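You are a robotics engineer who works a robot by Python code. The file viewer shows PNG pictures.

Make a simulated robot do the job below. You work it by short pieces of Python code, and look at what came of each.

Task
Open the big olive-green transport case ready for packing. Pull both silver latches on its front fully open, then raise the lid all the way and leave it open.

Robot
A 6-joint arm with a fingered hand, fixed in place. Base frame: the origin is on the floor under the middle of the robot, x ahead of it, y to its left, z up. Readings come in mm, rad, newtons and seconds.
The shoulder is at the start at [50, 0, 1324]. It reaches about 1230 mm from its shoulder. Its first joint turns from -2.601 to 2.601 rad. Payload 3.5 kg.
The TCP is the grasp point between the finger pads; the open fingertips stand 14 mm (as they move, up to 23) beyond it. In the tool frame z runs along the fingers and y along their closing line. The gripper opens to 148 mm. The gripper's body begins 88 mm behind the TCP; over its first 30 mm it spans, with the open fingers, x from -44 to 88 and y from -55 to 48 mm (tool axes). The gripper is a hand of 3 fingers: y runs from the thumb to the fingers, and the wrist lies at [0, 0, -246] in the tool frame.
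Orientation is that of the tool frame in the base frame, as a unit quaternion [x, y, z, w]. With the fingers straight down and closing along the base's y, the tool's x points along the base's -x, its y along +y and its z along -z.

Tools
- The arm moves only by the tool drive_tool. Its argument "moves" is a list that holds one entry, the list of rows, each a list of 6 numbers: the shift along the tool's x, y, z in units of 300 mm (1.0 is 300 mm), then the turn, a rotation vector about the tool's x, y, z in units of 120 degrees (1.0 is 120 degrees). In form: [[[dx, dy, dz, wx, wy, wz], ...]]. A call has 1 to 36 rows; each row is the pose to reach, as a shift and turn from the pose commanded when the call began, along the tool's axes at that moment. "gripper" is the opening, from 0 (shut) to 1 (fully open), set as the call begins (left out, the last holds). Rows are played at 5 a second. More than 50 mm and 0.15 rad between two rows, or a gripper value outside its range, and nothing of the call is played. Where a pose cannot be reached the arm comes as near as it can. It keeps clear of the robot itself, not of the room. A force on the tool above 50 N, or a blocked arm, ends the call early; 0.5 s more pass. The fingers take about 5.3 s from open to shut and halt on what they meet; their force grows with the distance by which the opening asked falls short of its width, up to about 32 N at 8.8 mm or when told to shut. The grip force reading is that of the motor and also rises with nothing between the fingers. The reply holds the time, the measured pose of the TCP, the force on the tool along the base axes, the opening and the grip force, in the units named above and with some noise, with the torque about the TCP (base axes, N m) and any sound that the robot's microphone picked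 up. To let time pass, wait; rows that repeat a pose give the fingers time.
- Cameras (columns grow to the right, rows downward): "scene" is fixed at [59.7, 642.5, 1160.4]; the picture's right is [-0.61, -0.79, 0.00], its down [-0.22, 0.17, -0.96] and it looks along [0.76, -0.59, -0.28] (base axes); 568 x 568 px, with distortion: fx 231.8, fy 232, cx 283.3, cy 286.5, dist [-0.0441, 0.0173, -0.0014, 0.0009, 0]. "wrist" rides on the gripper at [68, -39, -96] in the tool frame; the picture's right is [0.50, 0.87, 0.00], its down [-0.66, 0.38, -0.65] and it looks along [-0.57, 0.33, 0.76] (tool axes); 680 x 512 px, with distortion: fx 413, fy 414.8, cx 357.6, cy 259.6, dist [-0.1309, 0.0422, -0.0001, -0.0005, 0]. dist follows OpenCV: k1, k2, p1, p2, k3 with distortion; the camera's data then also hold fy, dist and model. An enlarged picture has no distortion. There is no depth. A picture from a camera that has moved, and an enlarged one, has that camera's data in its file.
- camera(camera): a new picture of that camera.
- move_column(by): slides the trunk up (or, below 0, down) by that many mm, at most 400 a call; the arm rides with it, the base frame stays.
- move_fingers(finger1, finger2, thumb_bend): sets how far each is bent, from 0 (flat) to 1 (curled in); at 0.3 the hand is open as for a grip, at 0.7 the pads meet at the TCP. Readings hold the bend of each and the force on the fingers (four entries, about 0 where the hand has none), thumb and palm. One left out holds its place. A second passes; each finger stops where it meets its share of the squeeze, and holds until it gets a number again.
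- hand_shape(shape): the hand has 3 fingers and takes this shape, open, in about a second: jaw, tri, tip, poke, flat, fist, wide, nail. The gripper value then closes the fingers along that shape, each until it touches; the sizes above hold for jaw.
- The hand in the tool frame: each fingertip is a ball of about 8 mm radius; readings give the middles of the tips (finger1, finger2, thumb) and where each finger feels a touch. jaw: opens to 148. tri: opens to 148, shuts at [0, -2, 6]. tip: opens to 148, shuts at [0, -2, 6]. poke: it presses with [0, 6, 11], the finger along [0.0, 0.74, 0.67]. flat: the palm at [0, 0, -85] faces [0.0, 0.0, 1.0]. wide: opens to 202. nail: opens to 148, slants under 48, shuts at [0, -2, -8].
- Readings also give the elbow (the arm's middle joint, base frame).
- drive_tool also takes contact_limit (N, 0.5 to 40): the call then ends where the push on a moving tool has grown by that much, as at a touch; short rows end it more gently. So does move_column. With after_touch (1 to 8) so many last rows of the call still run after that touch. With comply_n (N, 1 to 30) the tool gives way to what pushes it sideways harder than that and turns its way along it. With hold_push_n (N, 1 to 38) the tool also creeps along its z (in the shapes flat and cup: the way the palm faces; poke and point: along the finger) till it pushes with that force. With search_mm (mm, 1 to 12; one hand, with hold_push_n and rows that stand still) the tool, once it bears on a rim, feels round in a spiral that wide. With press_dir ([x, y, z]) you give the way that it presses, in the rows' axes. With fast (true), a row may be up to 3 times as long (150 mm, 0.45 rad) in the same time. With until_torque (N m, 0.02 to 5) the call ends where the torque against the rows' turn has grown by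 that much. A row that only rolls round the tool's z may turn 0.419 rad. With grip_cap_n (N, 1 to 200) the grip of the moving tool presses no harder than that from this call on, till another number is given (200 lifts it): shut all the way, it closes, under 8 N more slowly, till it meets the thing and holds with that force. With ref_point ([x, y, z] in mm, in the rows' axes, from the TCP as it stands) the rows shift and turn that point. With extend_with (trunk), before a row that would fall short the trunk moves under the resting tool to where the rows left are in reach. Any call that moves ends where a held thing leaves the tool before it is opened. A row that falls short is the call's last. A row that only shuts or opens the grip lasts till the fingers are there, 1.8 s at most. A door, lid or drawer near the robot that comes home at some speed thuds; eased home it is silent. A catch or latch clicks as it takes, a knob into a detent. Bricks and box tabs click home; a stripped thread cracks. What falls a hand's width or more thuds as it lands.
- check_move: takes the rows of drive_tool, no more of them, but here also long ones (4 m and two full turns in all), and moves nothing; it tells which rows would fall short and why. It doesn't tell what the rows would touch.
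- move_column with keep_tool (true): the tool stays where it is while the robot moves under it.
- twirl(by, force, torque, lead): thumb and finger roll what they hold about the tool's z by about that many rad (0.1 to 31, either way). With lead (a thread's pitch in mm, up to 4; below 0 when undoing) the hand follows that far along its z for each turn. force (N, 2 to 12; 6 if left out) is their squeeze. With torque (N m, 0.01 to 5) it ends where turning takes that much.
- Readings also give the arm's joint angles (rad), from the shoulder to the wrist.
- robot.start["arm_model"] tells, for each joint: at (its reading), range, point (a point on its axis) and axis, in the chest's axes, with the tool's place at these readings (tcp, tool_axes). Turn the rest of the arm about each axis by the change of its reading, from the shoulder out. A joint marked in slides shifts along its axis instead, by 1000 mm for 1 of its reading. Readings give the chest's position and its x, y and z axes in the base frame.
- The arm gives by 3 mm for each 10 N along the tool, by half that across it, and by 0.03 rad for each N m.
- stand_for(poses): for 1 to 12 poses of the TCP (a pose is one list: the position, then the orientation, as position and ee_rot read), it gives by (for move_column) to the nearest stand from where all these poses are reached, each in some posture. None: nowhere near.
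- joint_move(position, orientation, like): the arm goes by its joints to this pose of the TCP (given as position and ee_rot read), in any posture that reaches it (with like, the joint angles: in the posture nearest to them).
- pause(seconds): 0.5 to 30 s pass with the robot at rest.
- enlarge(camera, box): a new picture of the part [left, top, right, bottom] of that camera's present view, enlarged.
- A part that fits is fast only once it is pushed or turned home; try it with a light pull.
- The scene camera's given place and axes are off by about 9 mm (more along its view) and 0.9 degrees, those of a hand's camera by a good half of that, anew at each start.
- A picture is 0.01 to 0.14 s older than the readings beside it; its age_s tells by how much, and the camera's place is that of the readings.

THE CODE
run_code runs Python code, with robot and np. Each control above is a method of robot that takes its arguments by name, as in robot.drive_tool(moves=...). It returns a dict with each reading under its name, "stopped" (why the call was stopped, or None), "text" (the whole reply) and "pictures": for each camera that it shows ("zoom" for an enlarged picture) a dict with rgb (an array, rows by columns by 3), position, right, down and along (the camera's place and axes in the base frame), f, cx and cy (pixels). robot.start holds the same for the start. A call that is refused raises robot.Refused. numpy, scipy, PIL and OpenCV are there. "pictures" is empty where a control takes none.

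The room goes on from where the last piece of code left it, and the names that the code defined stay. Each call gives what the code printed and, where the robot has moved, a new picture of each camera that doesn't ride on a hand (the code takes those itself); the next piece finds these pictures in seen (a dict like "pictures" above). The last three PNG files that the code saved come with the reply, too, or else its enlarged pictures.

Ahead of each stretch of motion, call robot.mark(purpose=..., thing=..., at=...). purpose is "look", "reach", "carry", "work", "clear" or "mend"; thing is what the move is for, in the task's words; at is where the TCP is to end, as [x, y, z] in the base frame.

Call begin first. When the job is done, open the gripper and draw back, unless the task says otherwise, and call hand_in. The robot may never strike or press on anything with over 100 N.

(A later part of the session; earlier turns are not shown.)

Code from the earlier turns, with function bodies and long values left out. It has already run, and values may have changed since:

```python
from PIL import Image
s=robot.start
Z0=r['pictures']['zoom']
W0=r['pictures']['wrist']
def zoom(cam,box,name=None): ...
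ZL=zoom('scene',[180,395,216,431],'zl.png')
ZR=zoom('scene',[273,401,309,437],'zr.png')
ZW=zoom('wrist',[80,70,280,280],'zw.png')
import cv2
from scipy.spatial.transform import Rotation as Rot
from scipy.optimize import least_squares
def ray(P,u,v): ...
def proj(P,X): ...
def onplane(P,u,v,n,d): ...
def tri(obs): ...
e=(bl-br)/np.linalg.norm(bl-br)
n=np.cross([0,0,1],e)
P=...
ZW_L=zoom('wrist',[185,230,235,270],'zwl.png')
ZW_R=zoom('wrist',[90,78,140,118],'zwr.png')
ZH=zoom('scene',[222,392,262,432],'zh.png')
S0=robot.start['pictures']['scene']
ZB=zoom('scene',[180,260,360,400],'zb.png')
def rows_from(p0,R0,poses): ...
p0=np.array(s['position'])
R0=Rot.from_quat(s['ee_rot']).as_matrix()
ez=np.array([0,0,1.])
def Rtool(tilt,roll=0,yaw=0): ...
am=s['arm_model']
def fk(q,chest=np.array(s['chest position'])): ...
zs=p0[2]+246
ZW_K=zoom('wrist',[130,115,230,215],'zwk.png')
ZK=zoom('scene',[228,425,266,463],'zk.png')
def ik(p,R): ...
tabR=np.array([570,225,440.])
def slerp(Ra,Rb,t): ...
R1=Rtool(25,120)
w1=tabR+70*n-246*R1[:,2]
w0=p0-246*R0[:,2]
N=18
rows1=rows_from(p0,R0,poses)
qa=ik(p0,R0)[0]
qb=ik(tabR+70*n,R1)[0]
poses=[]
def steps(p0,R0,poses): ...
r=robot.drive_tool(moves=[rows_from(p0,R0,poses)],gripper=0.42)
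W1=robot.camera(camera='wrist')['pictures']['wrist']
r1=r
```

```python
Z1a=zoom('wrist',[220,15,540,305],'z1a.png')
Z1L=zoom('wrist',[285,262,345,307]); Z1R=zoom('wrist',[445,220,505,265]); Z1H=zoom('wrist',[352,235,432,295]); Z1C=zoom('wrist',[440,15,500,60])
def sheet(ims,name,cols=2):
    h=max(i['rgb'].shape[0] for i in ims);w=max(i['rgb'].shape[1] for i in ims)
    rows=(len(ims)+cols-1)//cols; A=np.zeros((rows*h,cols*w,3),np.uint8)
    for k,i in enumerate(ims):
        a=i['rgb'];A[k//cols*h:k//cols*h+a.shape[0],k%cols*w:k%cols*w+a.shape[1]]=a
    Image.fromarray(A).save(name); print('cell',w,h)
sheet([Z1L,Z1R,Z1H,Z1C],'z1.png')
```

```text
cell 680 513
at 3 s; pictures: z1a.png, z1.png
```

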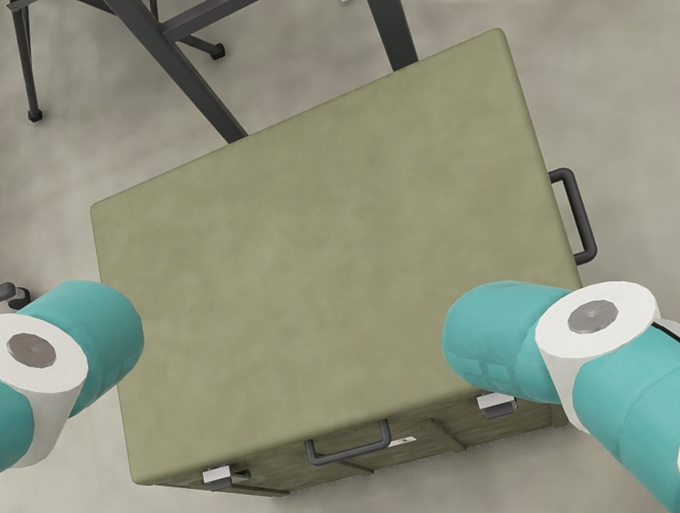

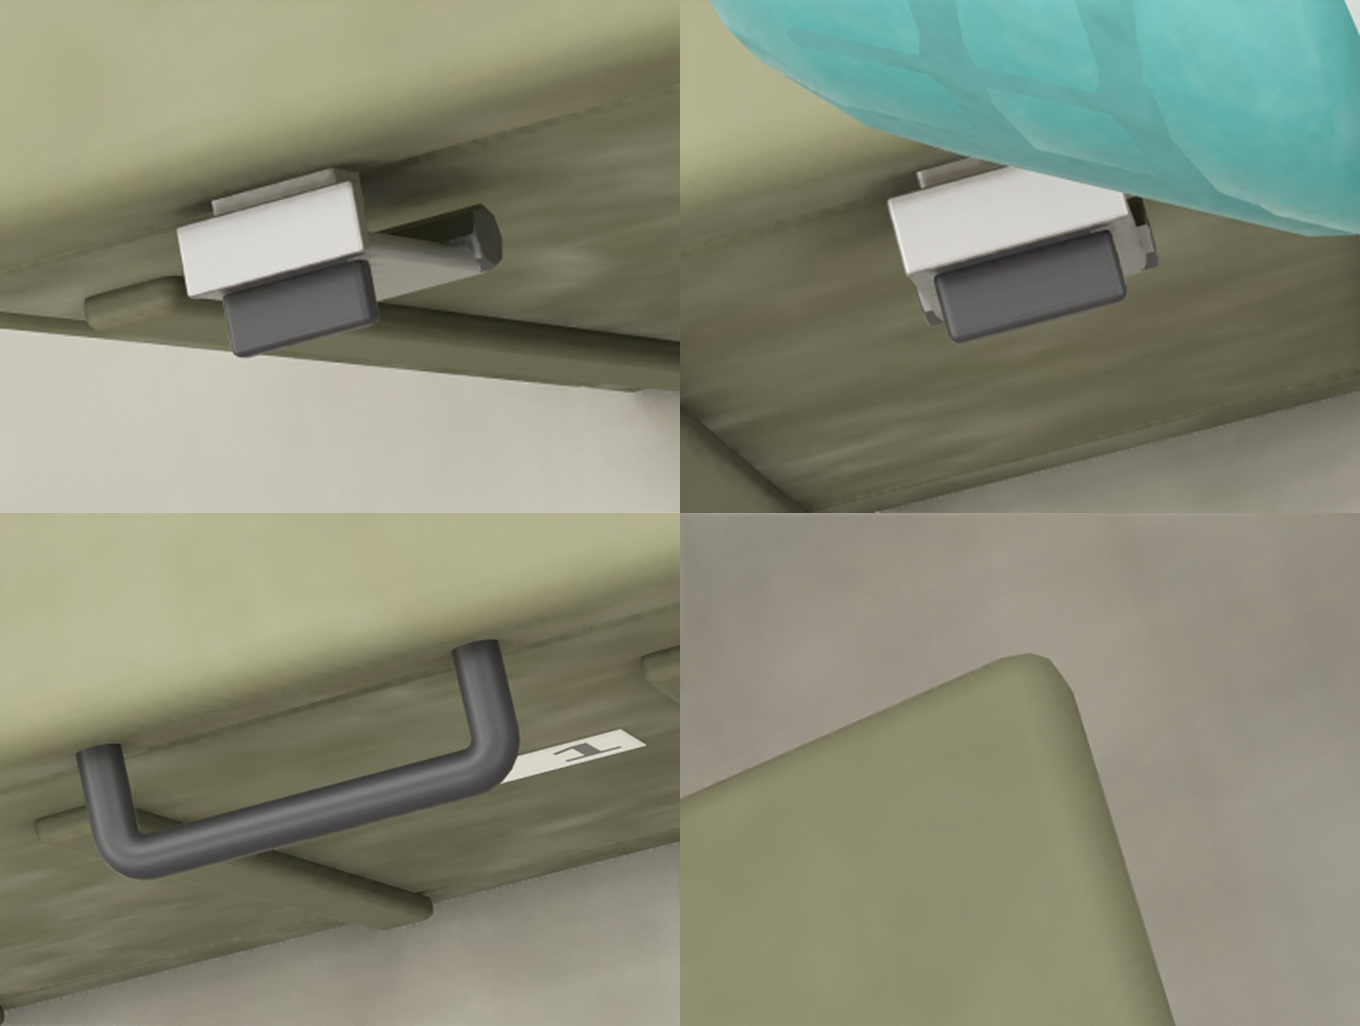

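```python
par0=dict(x=727,y=330,yaw=45,La=192,wt=20,bt=25,bb=7,zt=455,wp=19.5,bp=24,zp=392,ka=0,kw=55,kz=260,kh=25,ha=50,hz=450,hb=36,W=305,b0=3,wb=16,btab=42,ztab=443,ttab=8)
names=list(par0)
def cpt(P,key):
    k=key.split()
    if k[0] in 'LR':
        c=P['La']*(1 if k[0]=='L' else -1); sg=1 if k[1][-1]=='l' else -1; t=k[1][:-1]
        return {'tf':(c+sg*P['wt'],P['bt'],P['zt']),'tb':(c+sg*P['wt'],P['bb'],P['zt']),'b':(c+sg*P['wp'],P['bp'],P['zp']),
                'tabt':(c+sg*P['wb'],P['btab'],P['ztab']+P['ttab']/2),'tabb':(c+sg*P['wb'],P['btab'],P['ztab']-P['ttab']/2)}[t]
    sg=1 if k[1][-1]=='l' else -1
    if k[0]=='K': return (P['ka']+sg*P['kw'],0.5,P['kz']+(1 if k[1][0]=='t' else -1)*P['kh'])
    if k[0]=='H': return (sg*P['ha'],0,P['hz'])
    if k[0]=='B': return (sg*P['W'],P['b0'],0)
def c2b(P,c):
    t=np.radians(P['yaw']);M=np.array([[np.cos(t),-np.sin(t),0],[np.sin(t),np.cos(t),0],[0,0,1]])
    return np.array(c,float)@M.T+[P['x'],P['y'],0]
def b2c(P,X):
    t=np.radians(P['yaw']);M=np.array([[np.cos(t),-np.sin(t),0],[np.sin(t),np.cos(t),0],[0,0,1]])
    return (np.array(X,float)-[P['x'],P['y'],0])@M
def is_scene(C): return np.linalg.norm(C['position']-S0['position'])<1
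def fixcam(C,ce=None):
    ce=CE if ce is None else ce
    v=ce[:6] if is_scene(C) else ce[6:]
    M=np.stack([C['right'],C['down'],C['along']],1); D=dict(C)
    D['position']=C['position']+M@v[:3]; M2=M@Rot.from_rotvec(np.radians(v[3:])).as_matrix()
    D['right'],D['down'],D['along']=M2.T; return D
OBS=[(ZL,'L tfl',180,152),(ZL,'L tfr',327,166),(ZL,'L tbl',208,108),(ZL,'L tbr',352,122),(ZL,'L bl',211,337),(ZL,'L br',352,351),
(ZR,'R tfl',207,208),(ZR,'R tfr',372,224),(ZR,'R tbl',214,160),(ZR,'R tbr',375,175),(ZR,'R bl',211,405),(ZR,'R br',367,421),
(ZK,'K tl',111,210),(ZK,'K tr',453,249),(ZK,'K bl',121,314),(ZK,'K br',458,354),
(ZW_K,'K tl',415,288),(ZW_K,'K tr',306,100),(ZW_K,'K bl',440,251),(ZW_K,'K br',336,67),
(ZW_L,'L tfl',329,427),(ZW_L,'L tfr',220,263),(ZW_L,'L tbl',259,443),(ZW_L,'L tbr',149,280),(ZW_L,'L br',320,64),(ZW_L,'L bl',417,220),
(ZW_R,'R tfl',363,433),(ZW_R,'R tfr',194,179),(ZW_R,'R tbr',114,204),(ZW_R,'R br',388,65),(ZW_R,'R bl',534,301),
(Z1L,'L tfl',190,296),(Z1L,'L tfr',364,251),(Z1L,'L tbl',177,228),(Z1L,'L tbr',350,181),
(Z1R,'R tfl',227,275),(Z1R,'R tfr',448,215),(Z1R,'R tbl',207,200),(Z1H,'K tr',621,216),(Z1H,'K br',646,231),
(ZH,'H l',135,189),(ZH,'H r',482,221),(Z0,'B l',86,434),(Z0,'B r',472,488),(ZW,'B l',535,318)]
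TIPS=[]
def tipsb(r): return np.array(r['fingertips'])@Rot.from_quat(r['ee_rot']).as_matrix().T+r['position']
def bundle(verbose=True):
    global P,CE,e,n
    def res(v):
        Pp=dict(zip(names,v));ce=v[len(names):];o=[]
        for C,k,u,w in OBS:
            X=c2b(Pp,cpt(Pp,k));D=fixcam(C,ce);dist=(X-D['position'])@D['along']
            sig=(0.4+dist*0.0004)*(4 if k[0] in 'BH' else 1)
            o+=list((proj(D,X)[0]-[u,w])*dist/C['f']/sig)
        for C,X,u,w,sig in TIPS:
            D=fixcam(C,ce);dist=(X-D['position'])@D['along']
            o+=list((proj(D,X)[0]-[u,w])*dist/C['f']/sig)
        o+=list(ce/np.array([6,6,9,.7,.7,.7,3,3,5,.4,.4,.4]))
        o+=list((v[:len(names)]-list(par0.values()))/200)
        return np.array(o)
    so=least_squares(res,np.r_[list(par0.values()),np.zeros(12)])
    sd=np.sqrt(np.diag(np.linalg.inv(so.jac.T@so.jac)))
    P=dict(zip(names,so.x));CE=so.x[len(names):]
    t=np.radians(P['yaw']);e=np.array([np.cos(t),np.sin(t),0]);n=np.cross(ez,e)
    if verbose:
        print(', '.join(f'{k}={P[k]:.1f}±{d:.1f}' for k,d in zip(names,sd)));print(CE,'\n',sd[len(names):]);print('rms',np.sqrt(np.mean(so.fun[:2*len(OBS)]**2)))
        for i,o in enumerate(OBS):
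            if np.abs(so.fun[2*i:2*i+2]).max()>1.5: print(i,o[1:],so.fun[2*i:2*i+2])
        print('tips',so.fun[2*len(OBS):2*len(OBS)+2*len(TIPS)])
print(proj(W0,tipsb(s)),proj(W1,tipsb(r1)),proj(ZB,tipsb(s)))
bundle()
print([b2c(P,onplane(fixcam(Z1a),u,v,[0,0,1],P['hz']+15)) for u,v in [(90,206),(503,25),(133,487)]])
print([b2c(P,onplane(fixcam(Z0),u,v,[0,0,1],P['hz']+15)) for u,v in [(165,29),(480,47)]])
print('table',tri([(fixcam(S0),243,540),(fixcam(W0),367,82)]))
```

```text
[[625.406 115.113]
 [357.245 385.244]
 [ 84.918 115.498]] [[471.611 179.924]
 [353.876 315.957]
 [234.181 174.269]] [[290.789 533.844]
 [ 21.216 236.256]
 [473.349 211.872]]
x=701.3±2.8, y=356.8±1.8, yaw=45.1±0.3, La=184.5±1.2, wt=19.5±0.2, bt=21.2±1.1, bb=7.1±1.1, zt=464.3±5.7, wp=18.9±0.3, bp=21.2±1.2, zp=404.4±5.9, ka=0.1±0.7, kw=49.7±0.4, kz=263.0±7.2, kh=19.9±0.5, ha=49.6±2.2, hz=459.8±6.3, hb=36.0±200.0, W=302.7±2.3, b0=-5.9±5.7, wb=16.0±200.0, btab=42.0±200.0, ztab=443.0±200.0, ttab=8.0±200.0
[ -8.346   6.195 -14.283  -0.995  -0.293   0.468   0.037  -2.192  -1.419   0.876  -0.037  -0.201] 
 [3.732 3.916 4.171 0.258 0.227 0.191 2.165 1.934 3.94  0.101 0.112 0.302]
rms 0.2261990661468681
tips []
[array([ 306.656, -430.059,  474.848]), array([-308.428, -430.481,  474.848]), array([307.279,   2.6  , 474.848])]
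[array([ 309.9  , -435.975,  474.848]), array([-307.73 , -438.611,  474.848])]
table (array([246.73 , 585.659, 714.349]), [1.6, 1.6])
at 3 s; pictures: none, as the robot has not moved
```

```python
tabR=c2b(P,(-P['La'],32,450))
robot.mark(purpose='reach',thing='right silver latch',at=[float(x) for x in tabR])
try:
    r=robot.move_column(by=-40,keep_tool=True); print(r['text'])
except robot.Refused as ex: print('refused',ex)
print(robot.check_move(moves=[[[0]*6]])['text'])
```

```text
time_s: 4.0
position: [475.2, 337.7, 1166.7]
ee_rot: [-0.602, 0.675, -0.422, 0.065]
wrist_force: [0.1, -0.3, -0.4]
moment: [-0.03, 0.02, 0.02]
width: 62.1
grip_force: 0.2
shape: jaw
bend: [0.53, 0.53, 0.53]
finger forces: [0.0, 0.0, 0.0, 0.0, 0.0, 0.1]
fingertips: [[33.8, 19.6, 4.8], [-33.8, 19.6, 5.5], [0.5, -39.6, 6.3]]
joint angles: [-1.023, 0.0, 0.056, 0.04, -0.876, -1.681, -2.054]
elbow: [276.0, 371.8, 1323.1]
out of reach, approached as far as the arm can: row 1
trunk travel left (down, up): [-837.0, 133.0]
chest position: [0.8, 0.1, 1322.5]
chest axes: [[1.0, 0.0, 0.0], [0.0, 1.0, -0.0001], [0.0, 0.0001, 1.0]]
every row is in reach
fingertips at the last pose, as now bent (base frame): [[454.0, 303.0, 1166.0], [473.0, 361.0, 1136.0], [508.0, 336.0, 1188.0]]
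at 4 s; pictures: scene
```

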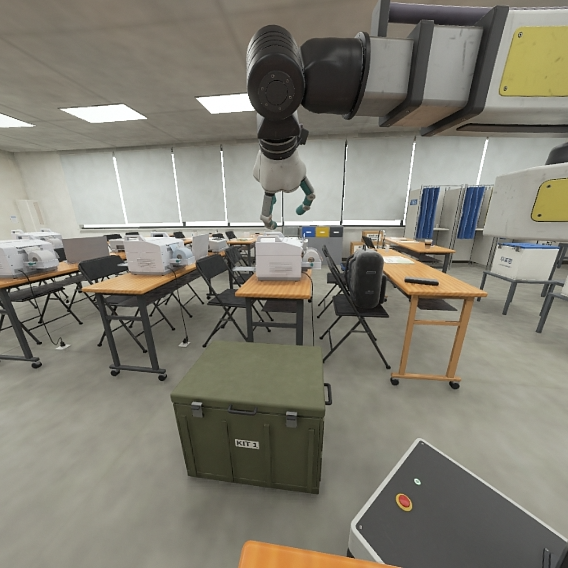

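```python
import re,ast
robot.mark(purpose='reach',thing='right silver latch',at=[float(x) for x in tabR])
r=robot.move_column(by=-400); print(r['text']); r2=r
def cm_tips(row):
    t=robot.check_move(moves=[[row]])['text']
    return np.array(ast.literal_eval(t.split('(base frame): ')[1].split('\n')[0]))
def get_cmd(r):
    rng=np.random.default_rng(1);A=[];B=[]
    c=np.mean(r['fingertips'],0)
    for k in range(3):
        for sg in (1,-1):
            d=np.zeros(3);d[k]=sg*3000;d+=rng.uniform(-50,50,3)
            A.append(d+c);B.append(cm_tips([float(x) for x in d/300]+[0,0,0]).mean(0))
    A=np.array(A);B=np.array(B)
    R=Rot.align_vectors(B-B.mean(0),A-A.mean(0))[0].as_matrix()
    return B.mean(0)-R@A.mean(0),R
import time;t=time.time()
pc,Rc=get_cmd(r);print(time.time()-t,pc,Rot.from_matrix(Rc).as_quat(),ik(pc,Rc))
W2=robot.camera(camera='wrist')['pictures']['wrist']; Image.fromarray(W2['rgb']).save('w2.png')
```

```text
time_s: 8.9
position: [475.4, 336.9, 766.4]
ee_rot: [-0.6, 0.676, -0.423, 0.065]
wrist_force: [-0.3, -0.2, 1.0]
moment: [0.03, 0.02, -0.02]
width: 62.1
grip_force: 0.0
shape: jaw
bend: [0.53, 0.53, 0.53]
finger forces: [0.1, 0.0, 0.0, 0.1, 0.0, 0.0]
fingertips: [[33.8, 19.6, 4.8], [-33.8, 19.6, 5.5], [0.5, -39.6, 6.3]]
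joint angles: [-1.025, 0.0, 0.056, 0.04, -0.88, -1.682, -2.054]
elbow: [275.3, 372.2, 920.8]
trunk travel left (down, up): [-437.0, 533.0]
chest position: [-0.1, -0.2, 922.8]
chest axes: [[1.0, 0.0, 0.0], [0.0, 1.0, -0.0002], [0.0, 0.0002, 1.0]]
Traceback (most recent call last):
  File "code12", line 19, in <module>
    pc,Rc=get_cmd(r);print(time.time()-t,pc,Rot.from_matrix(Rc).as_quat(),ik(pc,Rc))
          ~~~~~~~^^^
  File "code12", line 14, in get_cmd
    A.append(d+c);B.append(cm_tips([float(x) for x in d/300]+[0,0,0]).mean(0))
                           ~~~~~~~^^^^^^^^^^^^^^^^^^^^^^^^^^^^^^^^^^^
  File "code12", line 6, in cm_tips
    t=robot.check_move(moves=[[row]])['text']
      ~~~~~~~~~~~~~~~~^^^^^^^^^^^^^^^
Refused: 10.003940541566752 is not a number from -5 to 5
at 9 s; pictures: scene
```

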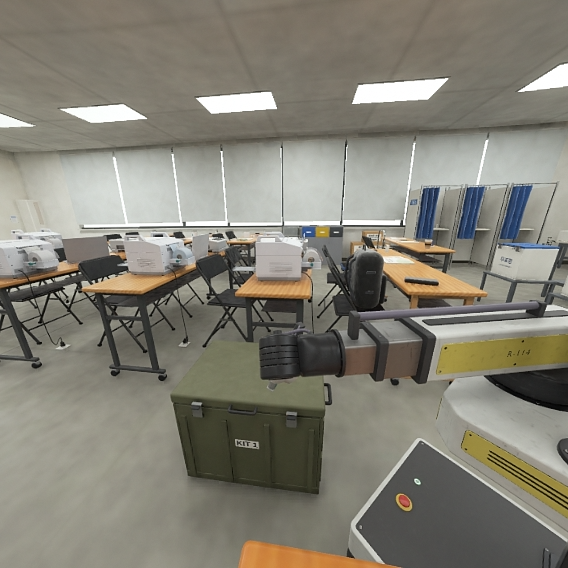

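```python
def get_cmd(r):
    rng=np.random.default_rng(1);A=[];B=[]
    c=np.mean(r['fingertips'],0)
    for k in range(3):
        for sg in (1,-1):
            d=np.zeros(3);d[k]=sg*1400;d+=rng.uniform(-50,50,3)
            A.append(d+c);B.append(cm_tips([float(x) for x in d/300]+[0,0,0]).mean(0))
    A=np.array(A);B=np.array(B)
    R=Rot.align_vectors(B-B.mean(0),A-A.mean(0))[0].as_matrix()
    return B.mean(0)-R@A.mean(0),R
t=time.time()
pc,Rc=get_cmd(r);print(time.time()-t,pc,Rot.from_matrix(Rc).as_quat(),ik(pc,Rc))
W2=robot.camera(camera='wrist')['pictures']['wrist']; Image.fromarray(W2['rgb']).save('w2.png')
def zat(W,X,mm,cam='wrist'):
    D=fixcam(W);u,v=proj(D,X)[0];h=mm/2*W['f']/((X-D['position'])@D['along']);hv=h*(.75 if cam=='wrist' else 1)
    H_,W_=W['rgb'].shape[:2]
    return zoom(cam,[int(max(0,u-h)),int(max(0,v-hv)),int(min(W_,u+h)),int(min(H_,v+hv))])
Z2L=zat(W2,c2b(P,(P['La'],20,440)),120);Z2R=zat(W2,c2b(P,(-P['La'],20,440)),100);Z2H=zat(W2,c2b(P,(0,20,460)),160);Z2K=zat(W2,c2b(P,(0,0,263)),160)
sheet([Z2L,Z2R,Z2H,Z2K],'z2.png')
```

```text
6.428309202194214 [475.035 336.16  766.801] [-0.6    0.675 -0.424  0.065] (array([-1.025,  0.   ,  0.048,  0.048, -0.882, -1.685, -2.053]), np.float64(535.9194881099017), np.float64(922.1700608745743))
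cell 680 513
at 9 s; pictures: scene, w2.png, z2.png
```

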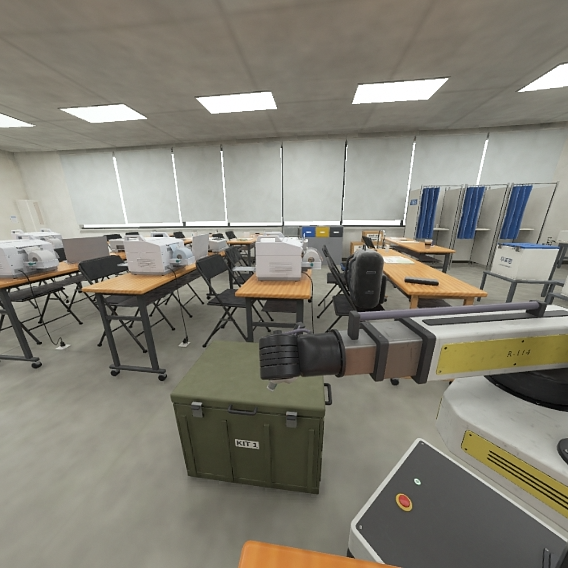

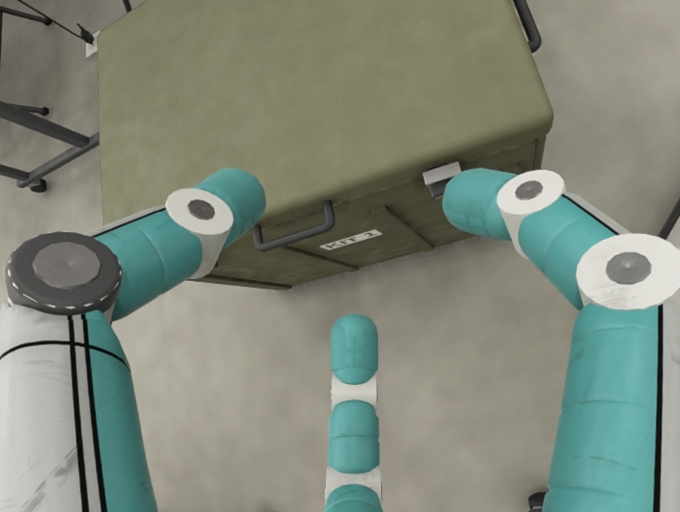

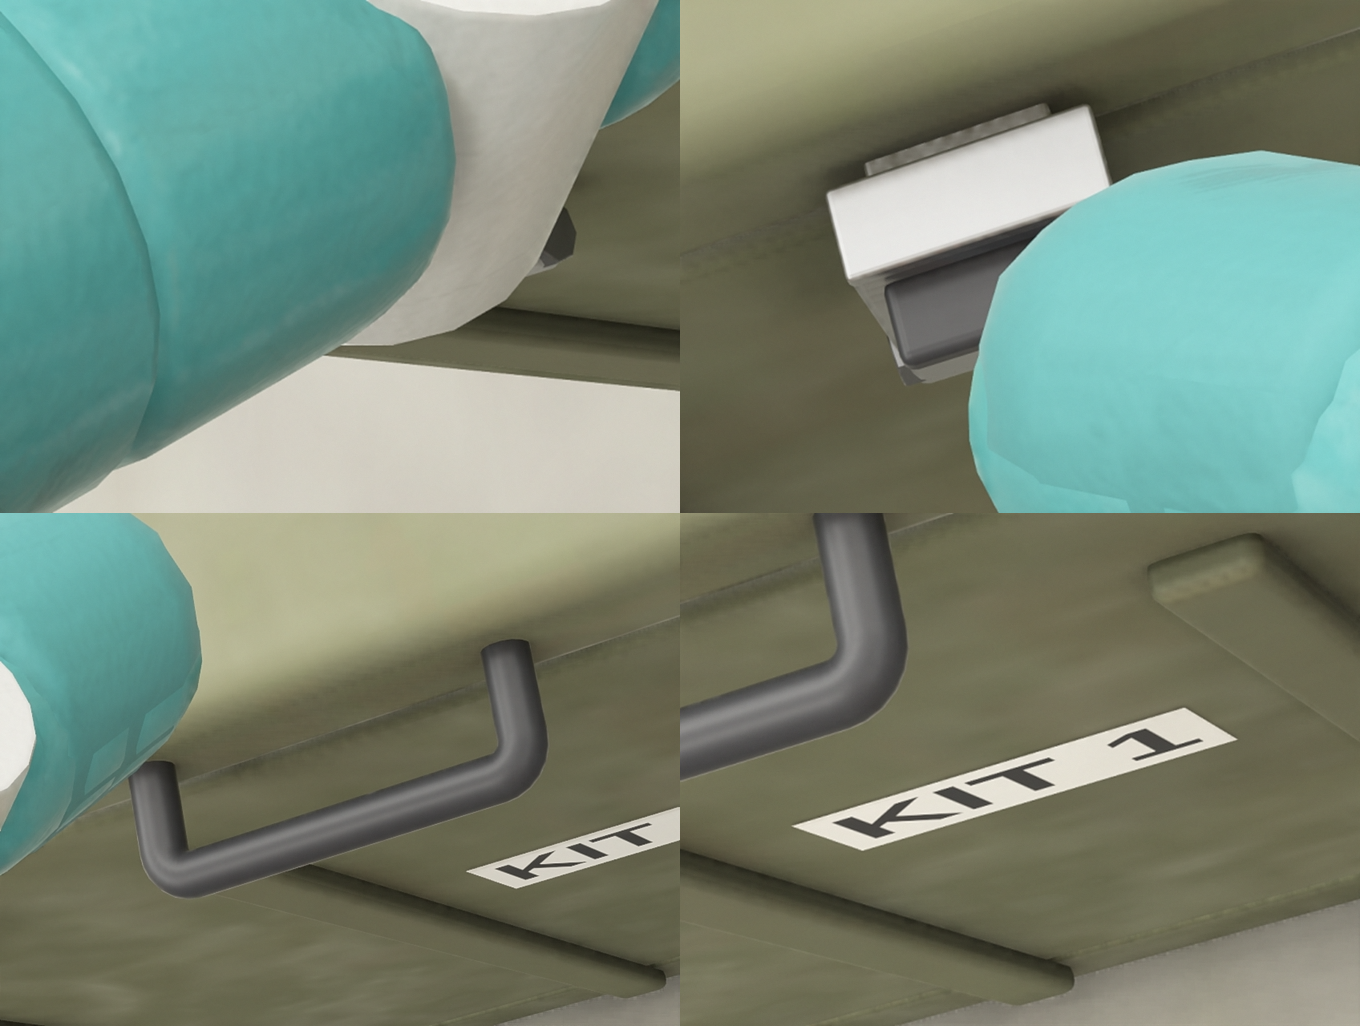

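```python
OBS+=[(Z2R,'R tfl',168,280),(Z2R,'R tbl',146,193),(Z2R,'R tbr',409,104),(Z2K,'K tl',112,313),(Z2K,'K tr',505,195),(Z2K,'K bl',183,338),(Z2K,'K br',558,226)]
bundle()
print('carriage',[onplane(fixcam(S0),436,424,[0,0,1],z) for z in (650,700,750)])
print('table',[onplane(fixcam(S0),u,v,[0,0,1],715) for u,v in [(243,540),(395,566)]])
print(b2c(P,pc), b2c(P,tipsb(r)))
```

```text
x=699.5±2.4, y=359.2±1.0, yaw=44.5±0.2, La=184.8±0.6, wt=19.5±0.2, bt=20.5±0.7, bb=6.5±0.7, zt=461.3±3.7, wp=19.0±0.3, bp=21.1±1.0, zp=401.8±3.9, ka=0.6±0.6, kw=49.7±0.3, kz=259.8±4.5, kh=20.0±0.4, ha=49.7±2.2, hz=457.4±4.7, hb=36.0±200.0, W=302.2±2.3, b0=-3.1±3.7, wb=16.0±200.0, btab=42.0±200.0, ztab=443.0±200.0, ttab=8.0±200.0
[-11.182   7.892 -15.54   -1.16    0.029   0.784   4.427  -1.826   0.769   0.768  -0.234   0.332] 
 [3.475 3.845 3.766 0.23  0.188 0.123 1.327 1.43  3.704 0.062 0.058 0.169]
rms 0.28553637856211267
tips []
carriage [array([164.611,  94.508, 650.   ]), array([153.612, 150.435, 700.   ]), array([142.612, 206.361, 750.   ])]
table [array([247.075, 590.718, 715.   ]), array([101.45, 445.11, 715.  ])]
[-176.152  141.017  766.801] [[-213.708  132.484  764.806]
 [-159.495  160.788  735.993]
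 [-151.785  117.416  788.35 ]]
at 9 s; pictures: none, as the robot has not moved
```

```python
tabR=c2b(P,(-P['La'],32,447))
robot.mark(purpose='reach',thing='right silver latch',at=[float(x) for x in tabR])
r=robot.move_column(by=-400); print(r['text']); r3=r
W3=robot.camera(camera='wrist')['pictures']['wrist']; Image.fromarray(W3['rgb']).save('w3.png')
```

```text
time_s: 13.9
position: [474.9, 336.4, 366.8]
ee_rot: [-0.6, 0.676, -0.423, 0.065]
wrist_force: [-0.6, -0.1, -0.2]
moment: [0.0, 0.04, 0.01]
width: 62.1
grip_force: 0.0
shape: jaw
bend: [0.53, 0.53, 0.53]
finger forces: [0.0, 0.1, 0.0, 0.0, 0.0, 0.0]
fingertips: [[33.8, 19.6, 4.8], [-33.8, 19.6, 5.5], [0.5, -39.6, 6.3]]
joint angles: [-1.025, 0.0, 0.056, 0.04, -0.88, -1.682, -2.054]
elbow: [275.1, 372.9, 521.1]
trunk travel left (down, up): [-37.0, 933.0]
chest position: [0.3, 0.2, 522.9]
chest axes: [[1.0, 0.0, 0.0], [0.0, 1.0, -0.0001], [0.0, 0.0001, 1.0]]
at 14 s; pictures: scene, w3.png
```

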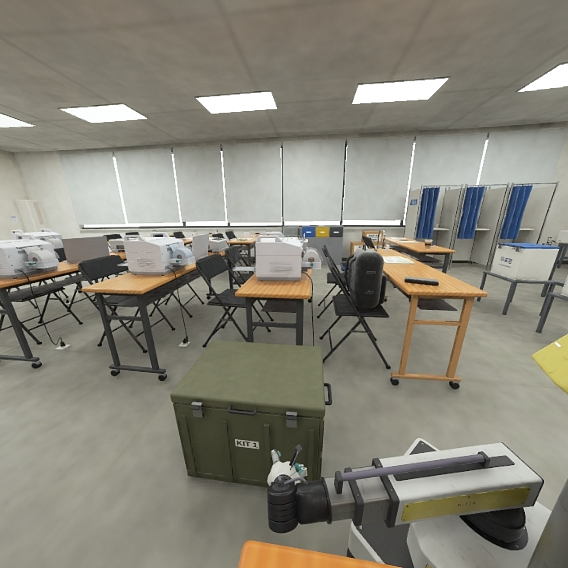

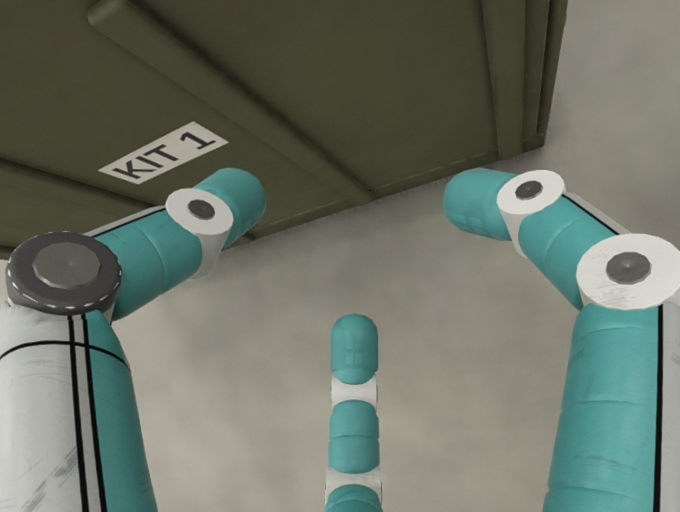

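```python
Z3K=zoom('wrist',[85,95,245,215]); Z3a=zoom('wrist',[170,150,290,240]);Z3b=zoom('wrist',[420,155,540,245]);Z3c=zoom('wrist',[295,300,415,390])
sheet([Z3K,Z3a,Z3b,Z3c],'z3.png')
for Z in (Z3a,Z3b,Z3c):
    D=fixcam(Z);print(proj(D,tipsb(r3)),8*Z['f']/((tipsb(r3)-D['position'])@D['along']))
print(proj(fixcam(ZB),tipsb(s)),8*ZB['f']/((tipsb(s)-fixcam(ZB)['position'])@ZB['along']))
Z3S=zoom('scene',[262,436,312,486],'z3s.png');print(proj(fixcam(Z3S),tipsb(r3)))
```

```text
cell 680 513
[[1638.288  234.03 ]
 [1002.745  976.125]
 [ 323.219  213.212]] [155.681 116.42  154.256]
[[  257.725   206.377]
 [ -379.249   950.143]
 [-1060.305   185.512]] [156.031 116.683 154.603]
[[ 970.949 -617.299]
 [ 311.369  152.863]
 [-393.857 -638.904]] [161.569 120.824 160.09 ]
[[362.001 424.048]
 [ 76.603 194.776]
 [496.062 168.425]] [45.433 24.589 22.775]
[[394.994 331.237]
 [205.136 477.559]
 [197.47  199.735]]
at 14 s; pictures: z3.png, z3s.png
```

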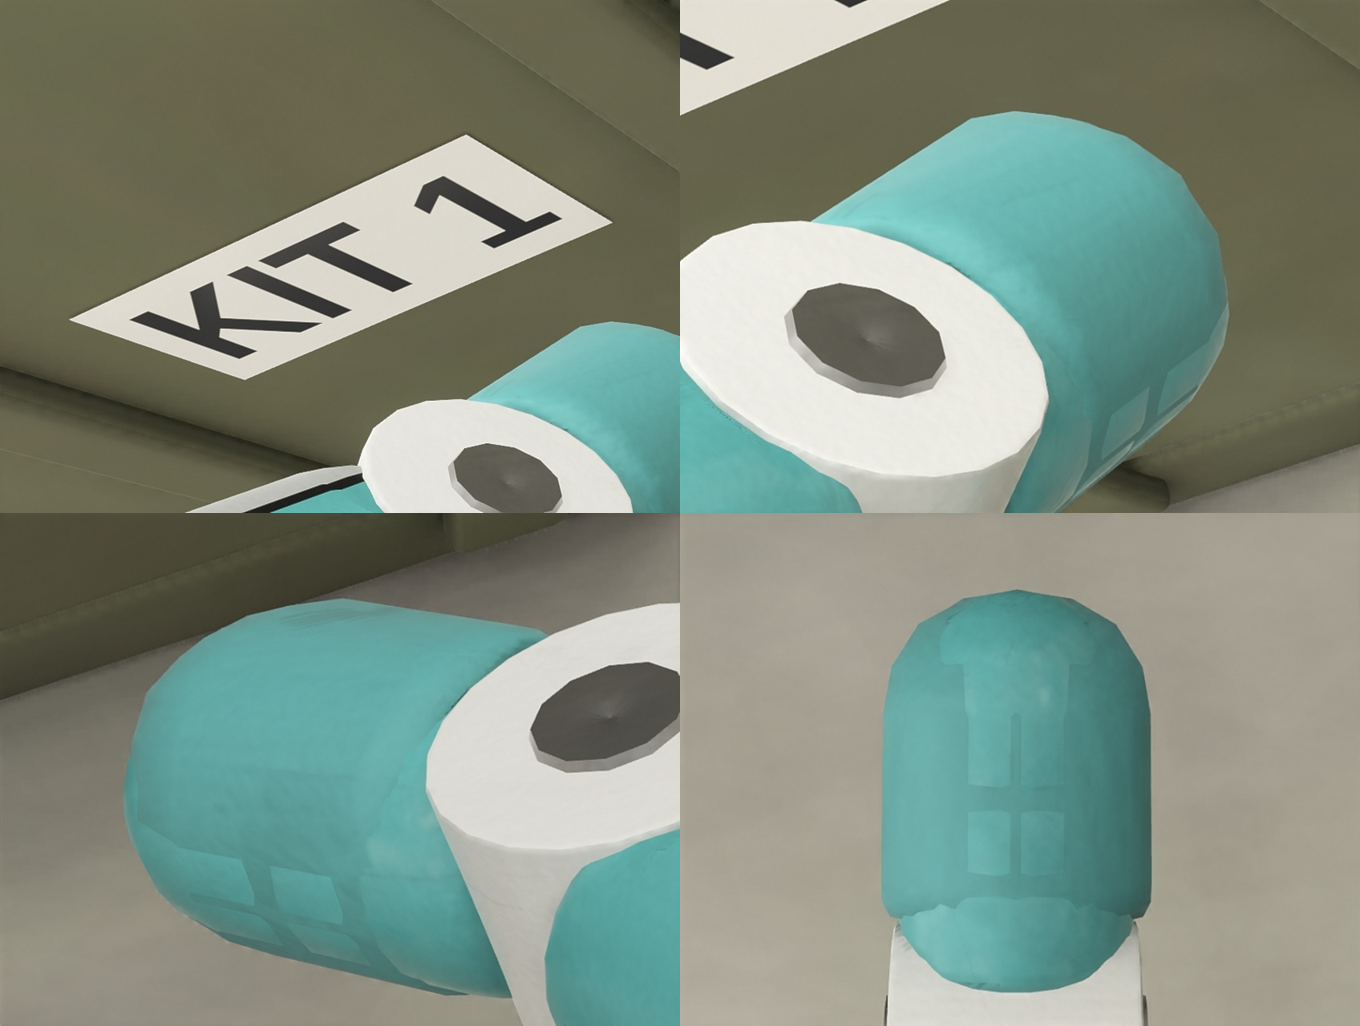

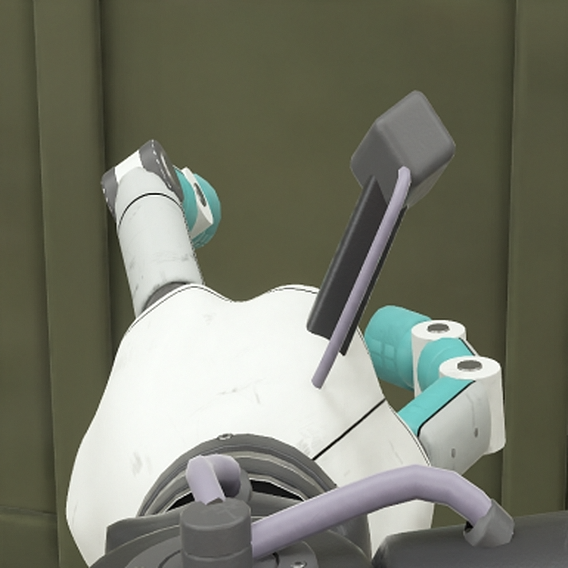

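```python
OBS+=[(Z3K,'K tl',68,320),(Z3K,'K tr',466,134),(Z3K,'K bl',245,380),(Z3K,'K br',613,222)]
def symtips(r):
    rho=r['width']/2+8.1; T=np.array([[.866*rho,.5*rho,5.7],[-.866*rho,.5*rho,5.7],[0,-rho,5.7]])
    return T
CAMT=np.array([68.2,-39.3,-95.6])
def toolpose(C):
    M0=R0.T@np.stack([W0['right'],W0['down'],W0['along']],1); t0=R0.T@(W0['position']-p0)
    R=np.stack([C['right'],C['down'],C['along']],1)@M0.T
    return C['position']-R@t0,R
print(toolpose(W3),r3['position'],toolpose(W2)[0],r2['position'],toolpose(Z3a)[0],toolpose(Z3b)[0])
pp,RR=toolpose(W3);T3=symtips(r3)@RR.T+pp;T0=symtips(s)@R0.T+p0
TIPS=[(Z3b,T3[0],288,260,.7),(Z3c,T3[1],337,198,.7),(Z3a,T3[2],382,277,.7),(ZB,T0[0],351,428,1),(ZB,T0[1],73,195,1),(ZB,T0[2],491,173,1),(Z3S,T3[0],395,337,1.5)]
bundle()
```

```text
(array([474.355, 338.521, 367.074]), array([[-0.27 , -0.756,  0.596],
       [-0.868, -0.078, -0.491],
       [ 0.418, -0.65 , -0.635]])) [474.9, 336.4, 366.8] [474.881 338.887 767.128] [475.4, 336.9, 766.4] [474.355 338.521 367.074] [474.355 338.521 367.074]
x=701.9±0.7, y=357.9±0.3, yaw=44.8±0.1, La=185.0±0.2, wt=19.6±0.1, bt=21.2±0.5, bb=7.2±0.5, zt=459.7±1.1, wp=19.0±0.3, bp=21.8±0.8, zp=400.0±1.3, ka=0.9±0.4, kw=50.0±0.2, kz=256.6±1.2, kh=20.0±0.2, ha=49.8±2.2, hz=455.1±2.8, hb=36.0±200.0, W=301.9±2.1, b0=-0.9±2.0, wb=16.0±200.0, btab=42.0±200.0, ztab=443.0±200.0, ttab=8.0±200.0
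[ -9.009   7.213 -13.926  -1.198  -0.166   0.713   1.919  -2.629   0.344   0.806  -0.09    0.126] 
 [0.702 0.67  1.377 0.061 0.059 0.062 0.407 0.413 1.038 0.027 0.028 0.056]
rms 0.5632601597312077
38 ('K tr', 621, 216) [-1.655 -0.169]
45 ('R tfl', 168, 280) [ 1.762 -0.556]
46 ('R tbl', 146, 193) [ 1.681 -0.711]
47 ('R tbr', 409, 104) [ 1.801 -0.652]
tips [-0.323 -0.393 -0.65  -0.082 -1.909  0.587  0.255 -0.052 -0.555  0.485  0.643 -0.682 -1.006  0.531]
at 14 s; pictures: none, as the robot has not moved
```

```python
for i in range(3):
    q=robot.camera(camera='wrist'); print(q['text'][:300]); print({a:b for a,b in q['pictures']['wrist'].items() if a!='rgb'})
for W,rr in ((W0,s),(W1,r1),(W2,r2),(W3,r3)):
    R=Rot.from_quat(rr['ee_rot']).as_matrix();print(R.T@(W['position']-rr['position']),R.T@W['along'],R.T@W['right'],fk(rr['joint angles'],np.array([0,0,rr['chest position'][2]]))[0]-rr['position'])
```

```text
taken
{'position': array([428.7, 329.3, 481.7]), 'right': array([-0.789, -0.501, -0.354]), 'down': array([-0.499,  0.86 , -0.105]), 'along': array([ 0.358,  0.094, -0.929]), 'f': 413.0, 'cx': 357.6, 'cy': 259.6, 'fy': 414.8, 'dist': array([-0.131,  0.042, -0.   , -0.001,  0.   ]), 'model': 'radial', 'age_s': 0.021}
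taken
{'position': array([428.7, 329.3, 481.7]), 'right': array([-0.789, -0.501, -0.354]), 'down': array([-0.499,  0.86 , -0.105]), 'along': array([ 0.358,  0.094, -0.929]), 'f': 413.0, 'cx': 357.6, 'cy': 259.6, 'fy': 414.8, 'dist': array([-0.131,  0.042, -0.   , -0.001,  0.   ]), 'model': 'radial', 'age_s': 0.021}
taken
{'position': array([428.7, 329.3, 481.7]), 'right': array([-0.789, -0.501, -0.354]), 'down': array([-0.499,  0.86 , -0.105]), 'along': array([ 0.358,  0.094, -0.929]), 'f': 413.0, 'cx': 357.6, 'cy': 259.6, 'fy': 414.8, 'dist': array([-0.131,  0.042, -0.   , -0.001,  0.   ]), 'model': 'radial', 'age_s': 0.021}
[ 68.2 -39.2 -95.5] [-0.566  0.326  0.757] [0.5   0.866 0.001] [ 0.262  0.515 -0.9  ]
[ 68.598 -37.561 -97.694] [-0.568  0.325  0.756] [0.501 0.865 0.004] [-0.943  0.762 -0.371]
[ 67.015 -39.587 -97.125] [-0.567  0.327  0.756] [0.501 0.865 0.002] [-0.543  0.063  0.929]
[ 66.919 -39.179 -96.818] [-0.568  0.326  0.756] [0.5   0.866 0.002] [-0.043  0.563  0.629]
at 14 s; pictures: none, as the robot has not moved
```

```python
from scipy.optimize import brentq
ZS=522.1
def pose_at(c,off,roll,zs=None,yaw=0):
    zs=ZS if zs is None else zs
    X=c2b(P,c);v=np.array(off,float)+[0,0,246]
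    t=brentq(lambda t:(X-Rtool(t,roll,yaw)@v)[2]-zs,-85,88)
    R=Rtool(t,roll,yaw);return X-R@np.array(off,float),R
def tilt_of(R): return np.degrees(np.arcsin(-R[2,2]))
def level(p,R,zs=None):
    zs=ZS if zs is None else zs
    p=np.array(p,float);p[2]=zs+246*R[2,2];return p,R
rho=27.1;PIN=np.array([.433*rho,-.25*rho,5.7])
CMD=get_cmd(r3);print(CMD[0],ik(*CMD))
def go(poses,show=True,**kw):
    global CMD,r
    rows=rows_from(*CMD,poses);st=steps(*CMD,poses)
    ck=robot.check_move(moves=[rows])['text']
    assert ck.startswith('every row'),ck
    assert st[0]<50 and st[1]<.15,st
    r=robot.drive_tool(moves=[rows],**kw)
    if r['stopped'] or 'out of reach' in r['text'] or 'comply_n' in kw: CMD=get_cmd(r);print('STOPPED',r['stopped'])
    else: CMD=poses[-1]
    if show: print(r['text'])
    return r
def blend(A,B,N):
    out=[]
    for i in range(1,N+1):
        t=i/N;u=t-0.5*np.sin(2*np.pi*t)/(2*np.pi)
        out.append(level(A[0]+(B[0]-A[0])*u,slerp(A[1],B[1],u)))
    return out
tgt=pose_at((-P['La'],66,447),PIN,120);print(tgt[0],tilt_of(tgt[1]))
robot.mark(purpose='reach',thing='right silver latch',at=[float(x) for x in pose_at((-P['La'],32,447),PIN,120)[0]])
r4=go(blend(CMD,tgt,8))
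W4=robot.camera(camera='wrist')['pictures']['wrist']; Image.fromarray(W4['rgb']).save('w4.png')
Z4=zat(W4,c2b(P,(-P['La'],25,435)),100);Image.fromarray(Z4['rgb']).save('z4.png');print(toolpose(W4)[0])
```

```text
[475.035 336.16  366.801] (array([-1.025,  0.   ,  0.048,  0.048, -0.882, -1.685, -2.053]), np.float64(535.9194881099017), np.float64(522.1700608745745))
[517.014 281.554 436.29 ] 20.41531222594348
time_s: 16.0
position: [517.0, 282.0, 435.0]
ee_rot: [0.651, -0.502, 0.564, 0.076]
wrist_force: [-0.7, 0.0, 0.2]
moment: [-0.01, 0.0, -0.01]
width: 62.1
grip_force: 0.1
shape: jaw
bend: [0.53, 0.53, 0.53]
finger forces: [0.1, 0.0, 0.0, 0.0, 0.0, 0.1]
fingertips: [[33.8, 19.6, 4.8], [-33.8, 19.6, 5.5], [0.5, -39.6, 6.3]]
joint angles: [-0.97, 0.0, 0.058, 0.042, -1.206, -1.751, -2.552]
elbow: [297.3, 362.9, 523.2]
joints allow a turn about the tool's z of: [5.411, -0.349]
trunk travel left (down, up): [-37.0, 933.0]
chest position: [0.3, 0.2, 523.0]
chest axes: [[1.0, 0.0, 0.0], [0.0, 1.0, -0.0001], [0.0, 0.0001, 1.0]]
[517.021 282.259 436.506]
at 16 s; pictures: scene, w4.png, z4.png
```

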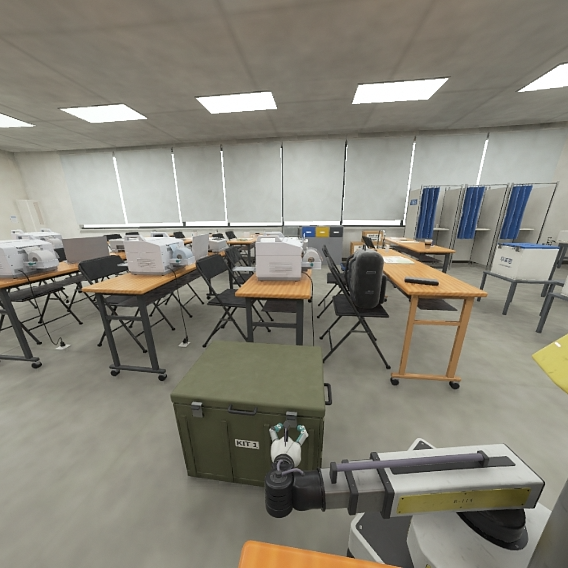

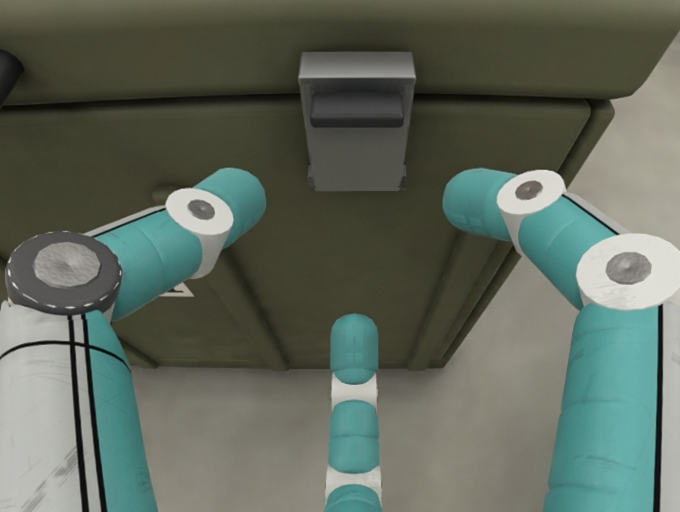

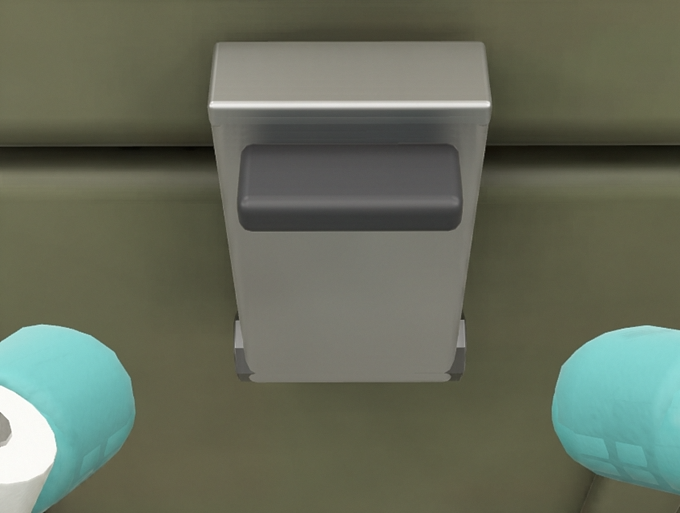

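```python
OBS+=[(Z4,'R tfl',208,104),(Z4,'R tfr',492,104),(Z4,'R tbl',215,41),(Z4,'R tbr',485,41),(Z4,'R bl',248,382),(Z4,'R br',453,382),
(Z4,'R tabtl',237,199),(Z4,'R tabtr',463,199),(Z4,'R tabbl',240,234),(Z4,'R tabbr',460,234),
(ZL,'L tabtl',173,210),(ZL,'L tabtr',293,222),(ZL,'L tabbl',176,229),(ZL,'L tabbr',294,241),
(ZR,'R tabtl',217,273),(ZR,'R tabtr',351,285),(ZR,'R tabbl',218,294),(ZR,'R tabbr',350,307),
(Z1R,'R tabtl',272,340),(Z1R,'R tabtr',447,294),(Z2R,'R tabtl',226,365)]
bundle()
def overlay(Z,side,piv=(13,400),rad=7,ang=0):
    A=Z['rgb'].copy();D=fixcam(Z);c=side*P['La'];t=np.radians(ang)
    def rot(x):
        b,z=x[1]-piv[0],x[2]-piv[1];return (x[0],piv[0]+b*np.cos(t)+z*np.sin(t),piv[1]-b*np.sin(t)+z*np.cos(t))
    def poly(pts,col):
        cv2.polylines(A,[np.round(proj(D,c2b(P,[rot(x) for x in pts]))).astype(np.int32)],True,col,1,cv2.LINE_AA)
    for sg in (1,-1):
        a=c+sg*P['wb'];h=P['ttab']/2
        poly([(a,P['bt'],P['ztab']+h),(a,P['btab'],P['ztab']+h),(a,P['btab'],P['ztab']-h),(a,P['bt'],P['ztab']-h)],(255,0,0))
        poly([(c+sg*22,piv[0]+rad*np.cos(k),piv[1]+rad*np.sin(k)) for k in np.linspace(0,6.28,24)],(0,255,255))
    poly([(c+P['wt'],P['bt'],P['zt']),(c-P['wt'],P['bt'],P['zt']),(c-P['wt'],P['bb'],P['zt']),(c+P['wt'],P['bb'],P['zt'])],(0,0,255))
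    return {'rgb':A}
print('pivot',b2c(P,tri([(fixcam(ZL),371,322),(fixcam(ZW_L),277,68),(fixcam(Z1L),487,235)])[0]))
for Z,u,v in [(ZL,371,322),(ZW_L,277,68),(Z1L,487,235)]:
    print(b2c(P,onplane(fixcam(Z),u,v,e,c2b(P,(P['La']-22,0,0))@e)))
sheet([overlay(Z4,-1),overlay(ZL,1),overlay(ZW_L,1),overlay(Z1L,1)],'ov.png')
```

```text
x=700.2±0.5, y=357.7±0.3, yaw=44.9±0.1, La=184.7±0.2, wt=19.5±0.1, bt=21.1±0.5, bb=7.1±0.5, zt=462.4±0.6, wp=19.1±0.2, bp=21.6±0.7, zp=403.4±0.9, ka=0.9±0.3, kw=49.9±0.2, kz=259.7±0.7, kh=19.9±0.2, ha=49.7±2.2, hz=458.0±2.7, hb=36.0±200.0, W=302.6±2.1, b0=-3.5±1.9, wb=15.4±0.2, btab=33.8±0.6, ztab=454.3±0.7, ttab=6.0±0.4
[ -8.884   6.864 -15.684  -1.093  -0.156   0.655   1.652  -2.219  -2.257   0.811  -0.051   0.091] 
 [0.697 0.655 1.219 0.054 0.054 0.054 0.355 0.381 0.654 0.025 0.02  0.052]
rms 0.6879077456988025
38 ('K tr', 621, 216) [-1.796  0.019]
45 ('R tfl', 168, 280) [ 2.412 -1.041]
46 ('R tbl', 146, 193) [ 2.332 -1.111]
47 ('R tbr', 409, 104) [ 2.021 -0.937]
75 ('R tabtr', 447, 294) [-1.594  0.556]
76 ('R tabtl', 226, 365) [ 1.358 -1.963]
tips [-1.089 -0.335 -0.408 -1.281 -0.519  0.593  0.011 -0.156 -0.12   1.03   0.074  0.089 -1.595  1.334]
pivot [163.78   14.202 404.648]
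[162.746  16.001 406.859]
[162.746  15.653 406.67 ]
[162.746  14.403 406.285]
cell 680 568
at 16 s; pictures: ov.png
```

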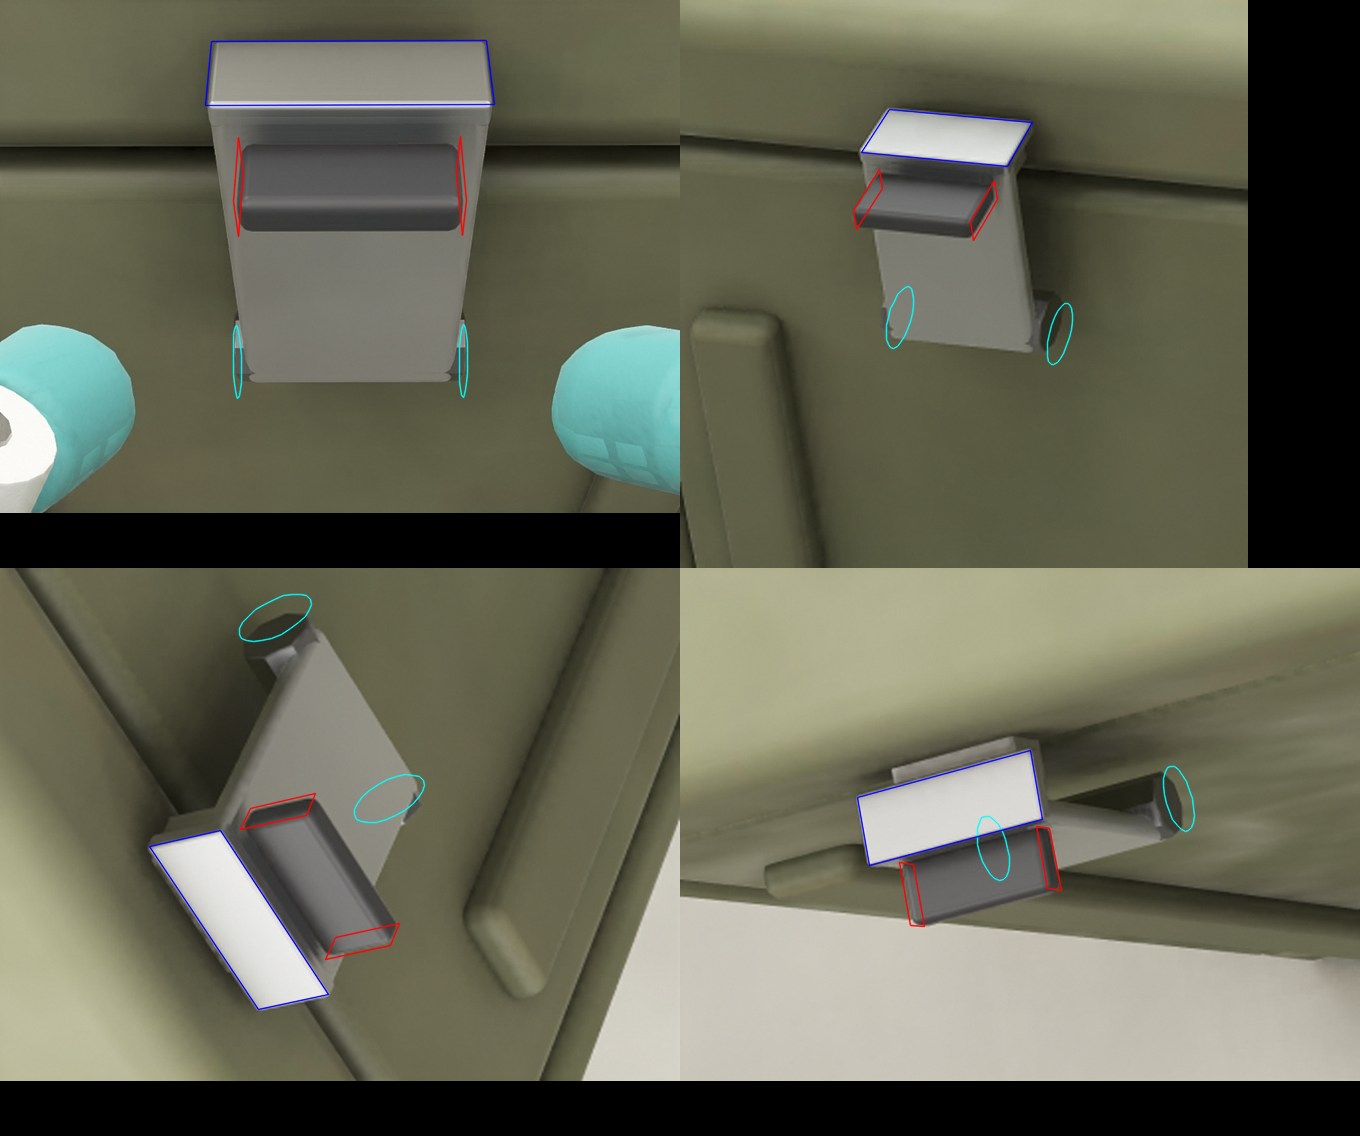

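```python
rho=26.6;PIN=np.array([.433*rho,-.25*rho,5.7])
G=np.array([30.0,453.7]);PIV=np.array([15.2,406.3])
tgt=pose_at((-P['La'],*G),PIN,120);print(tgt[0],tilt_of(tgt[1]))
robot.mark(purpose='reach',thing='right silver latch',at=[float(x) for x in tgt[0]])
r5=go(blend(CMD,tgt,4),gripper=0.32)
W5=robot.camera(camera='wrist')['pictures']['wrist']
Z5=zat(W5,c2b(P,(-P['La'],25,445)),90);print(toolpose(W5)[0],b2c(P,tipsb(r5)))
Z5S=zat(S0,c2b(P,(-P['La'],25,445)),140,'scene')
sheet([overlay(Z5,-1,PIV),Z5S],'z5.png')
```

```text
[541.27  255.581 442.942] 18.770683732539442
time_s: 17.2
position: [540.5, 255.1, 443.0]
ee_rot: [0.645, -0.497, 0.576, 0.076]
wrist_force: [-0.2, 0.8, 0.3]
moment: [-0.04, 0.02, -0.02]
width: 46.8
grip_force: 0.0
shape: jaw
bend: [0.57, 0.57, 0.57]
finger forces: [0.0, 0.1, 0.0, 0.0, 0.1, 0.1]
fingertips: [[26.8, 15.1, 5.9], [-27.3, 14.7, 6.1], [0.1, -30.8, 6.4]]
joint angles: [-0.909, 0.0, 0.054, 0.038, -1.236, -1.686, -2.576]
elbow: [316.6, 340.8, 523.1]
joints allow a turn about the tool's z of: [5.585, -0.349]
trunk travel left (down, up): [-37.0, 933.0]
chest position: [0.3, 0.2, 523.0]
chest axes: [[1.0, 0.0, 0.0], [0.0, 1.0, -0.0001], [0.0, 0.0001, 1.0]]
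[540.538 257.748 442.143] [[-212.132   29.213  455.845]
 [-184.659   44.191  411.71 ]
 [-159.031   28.781  455.606]]
cell 680 568
at 17 s; pictures: scene, z5.png
```

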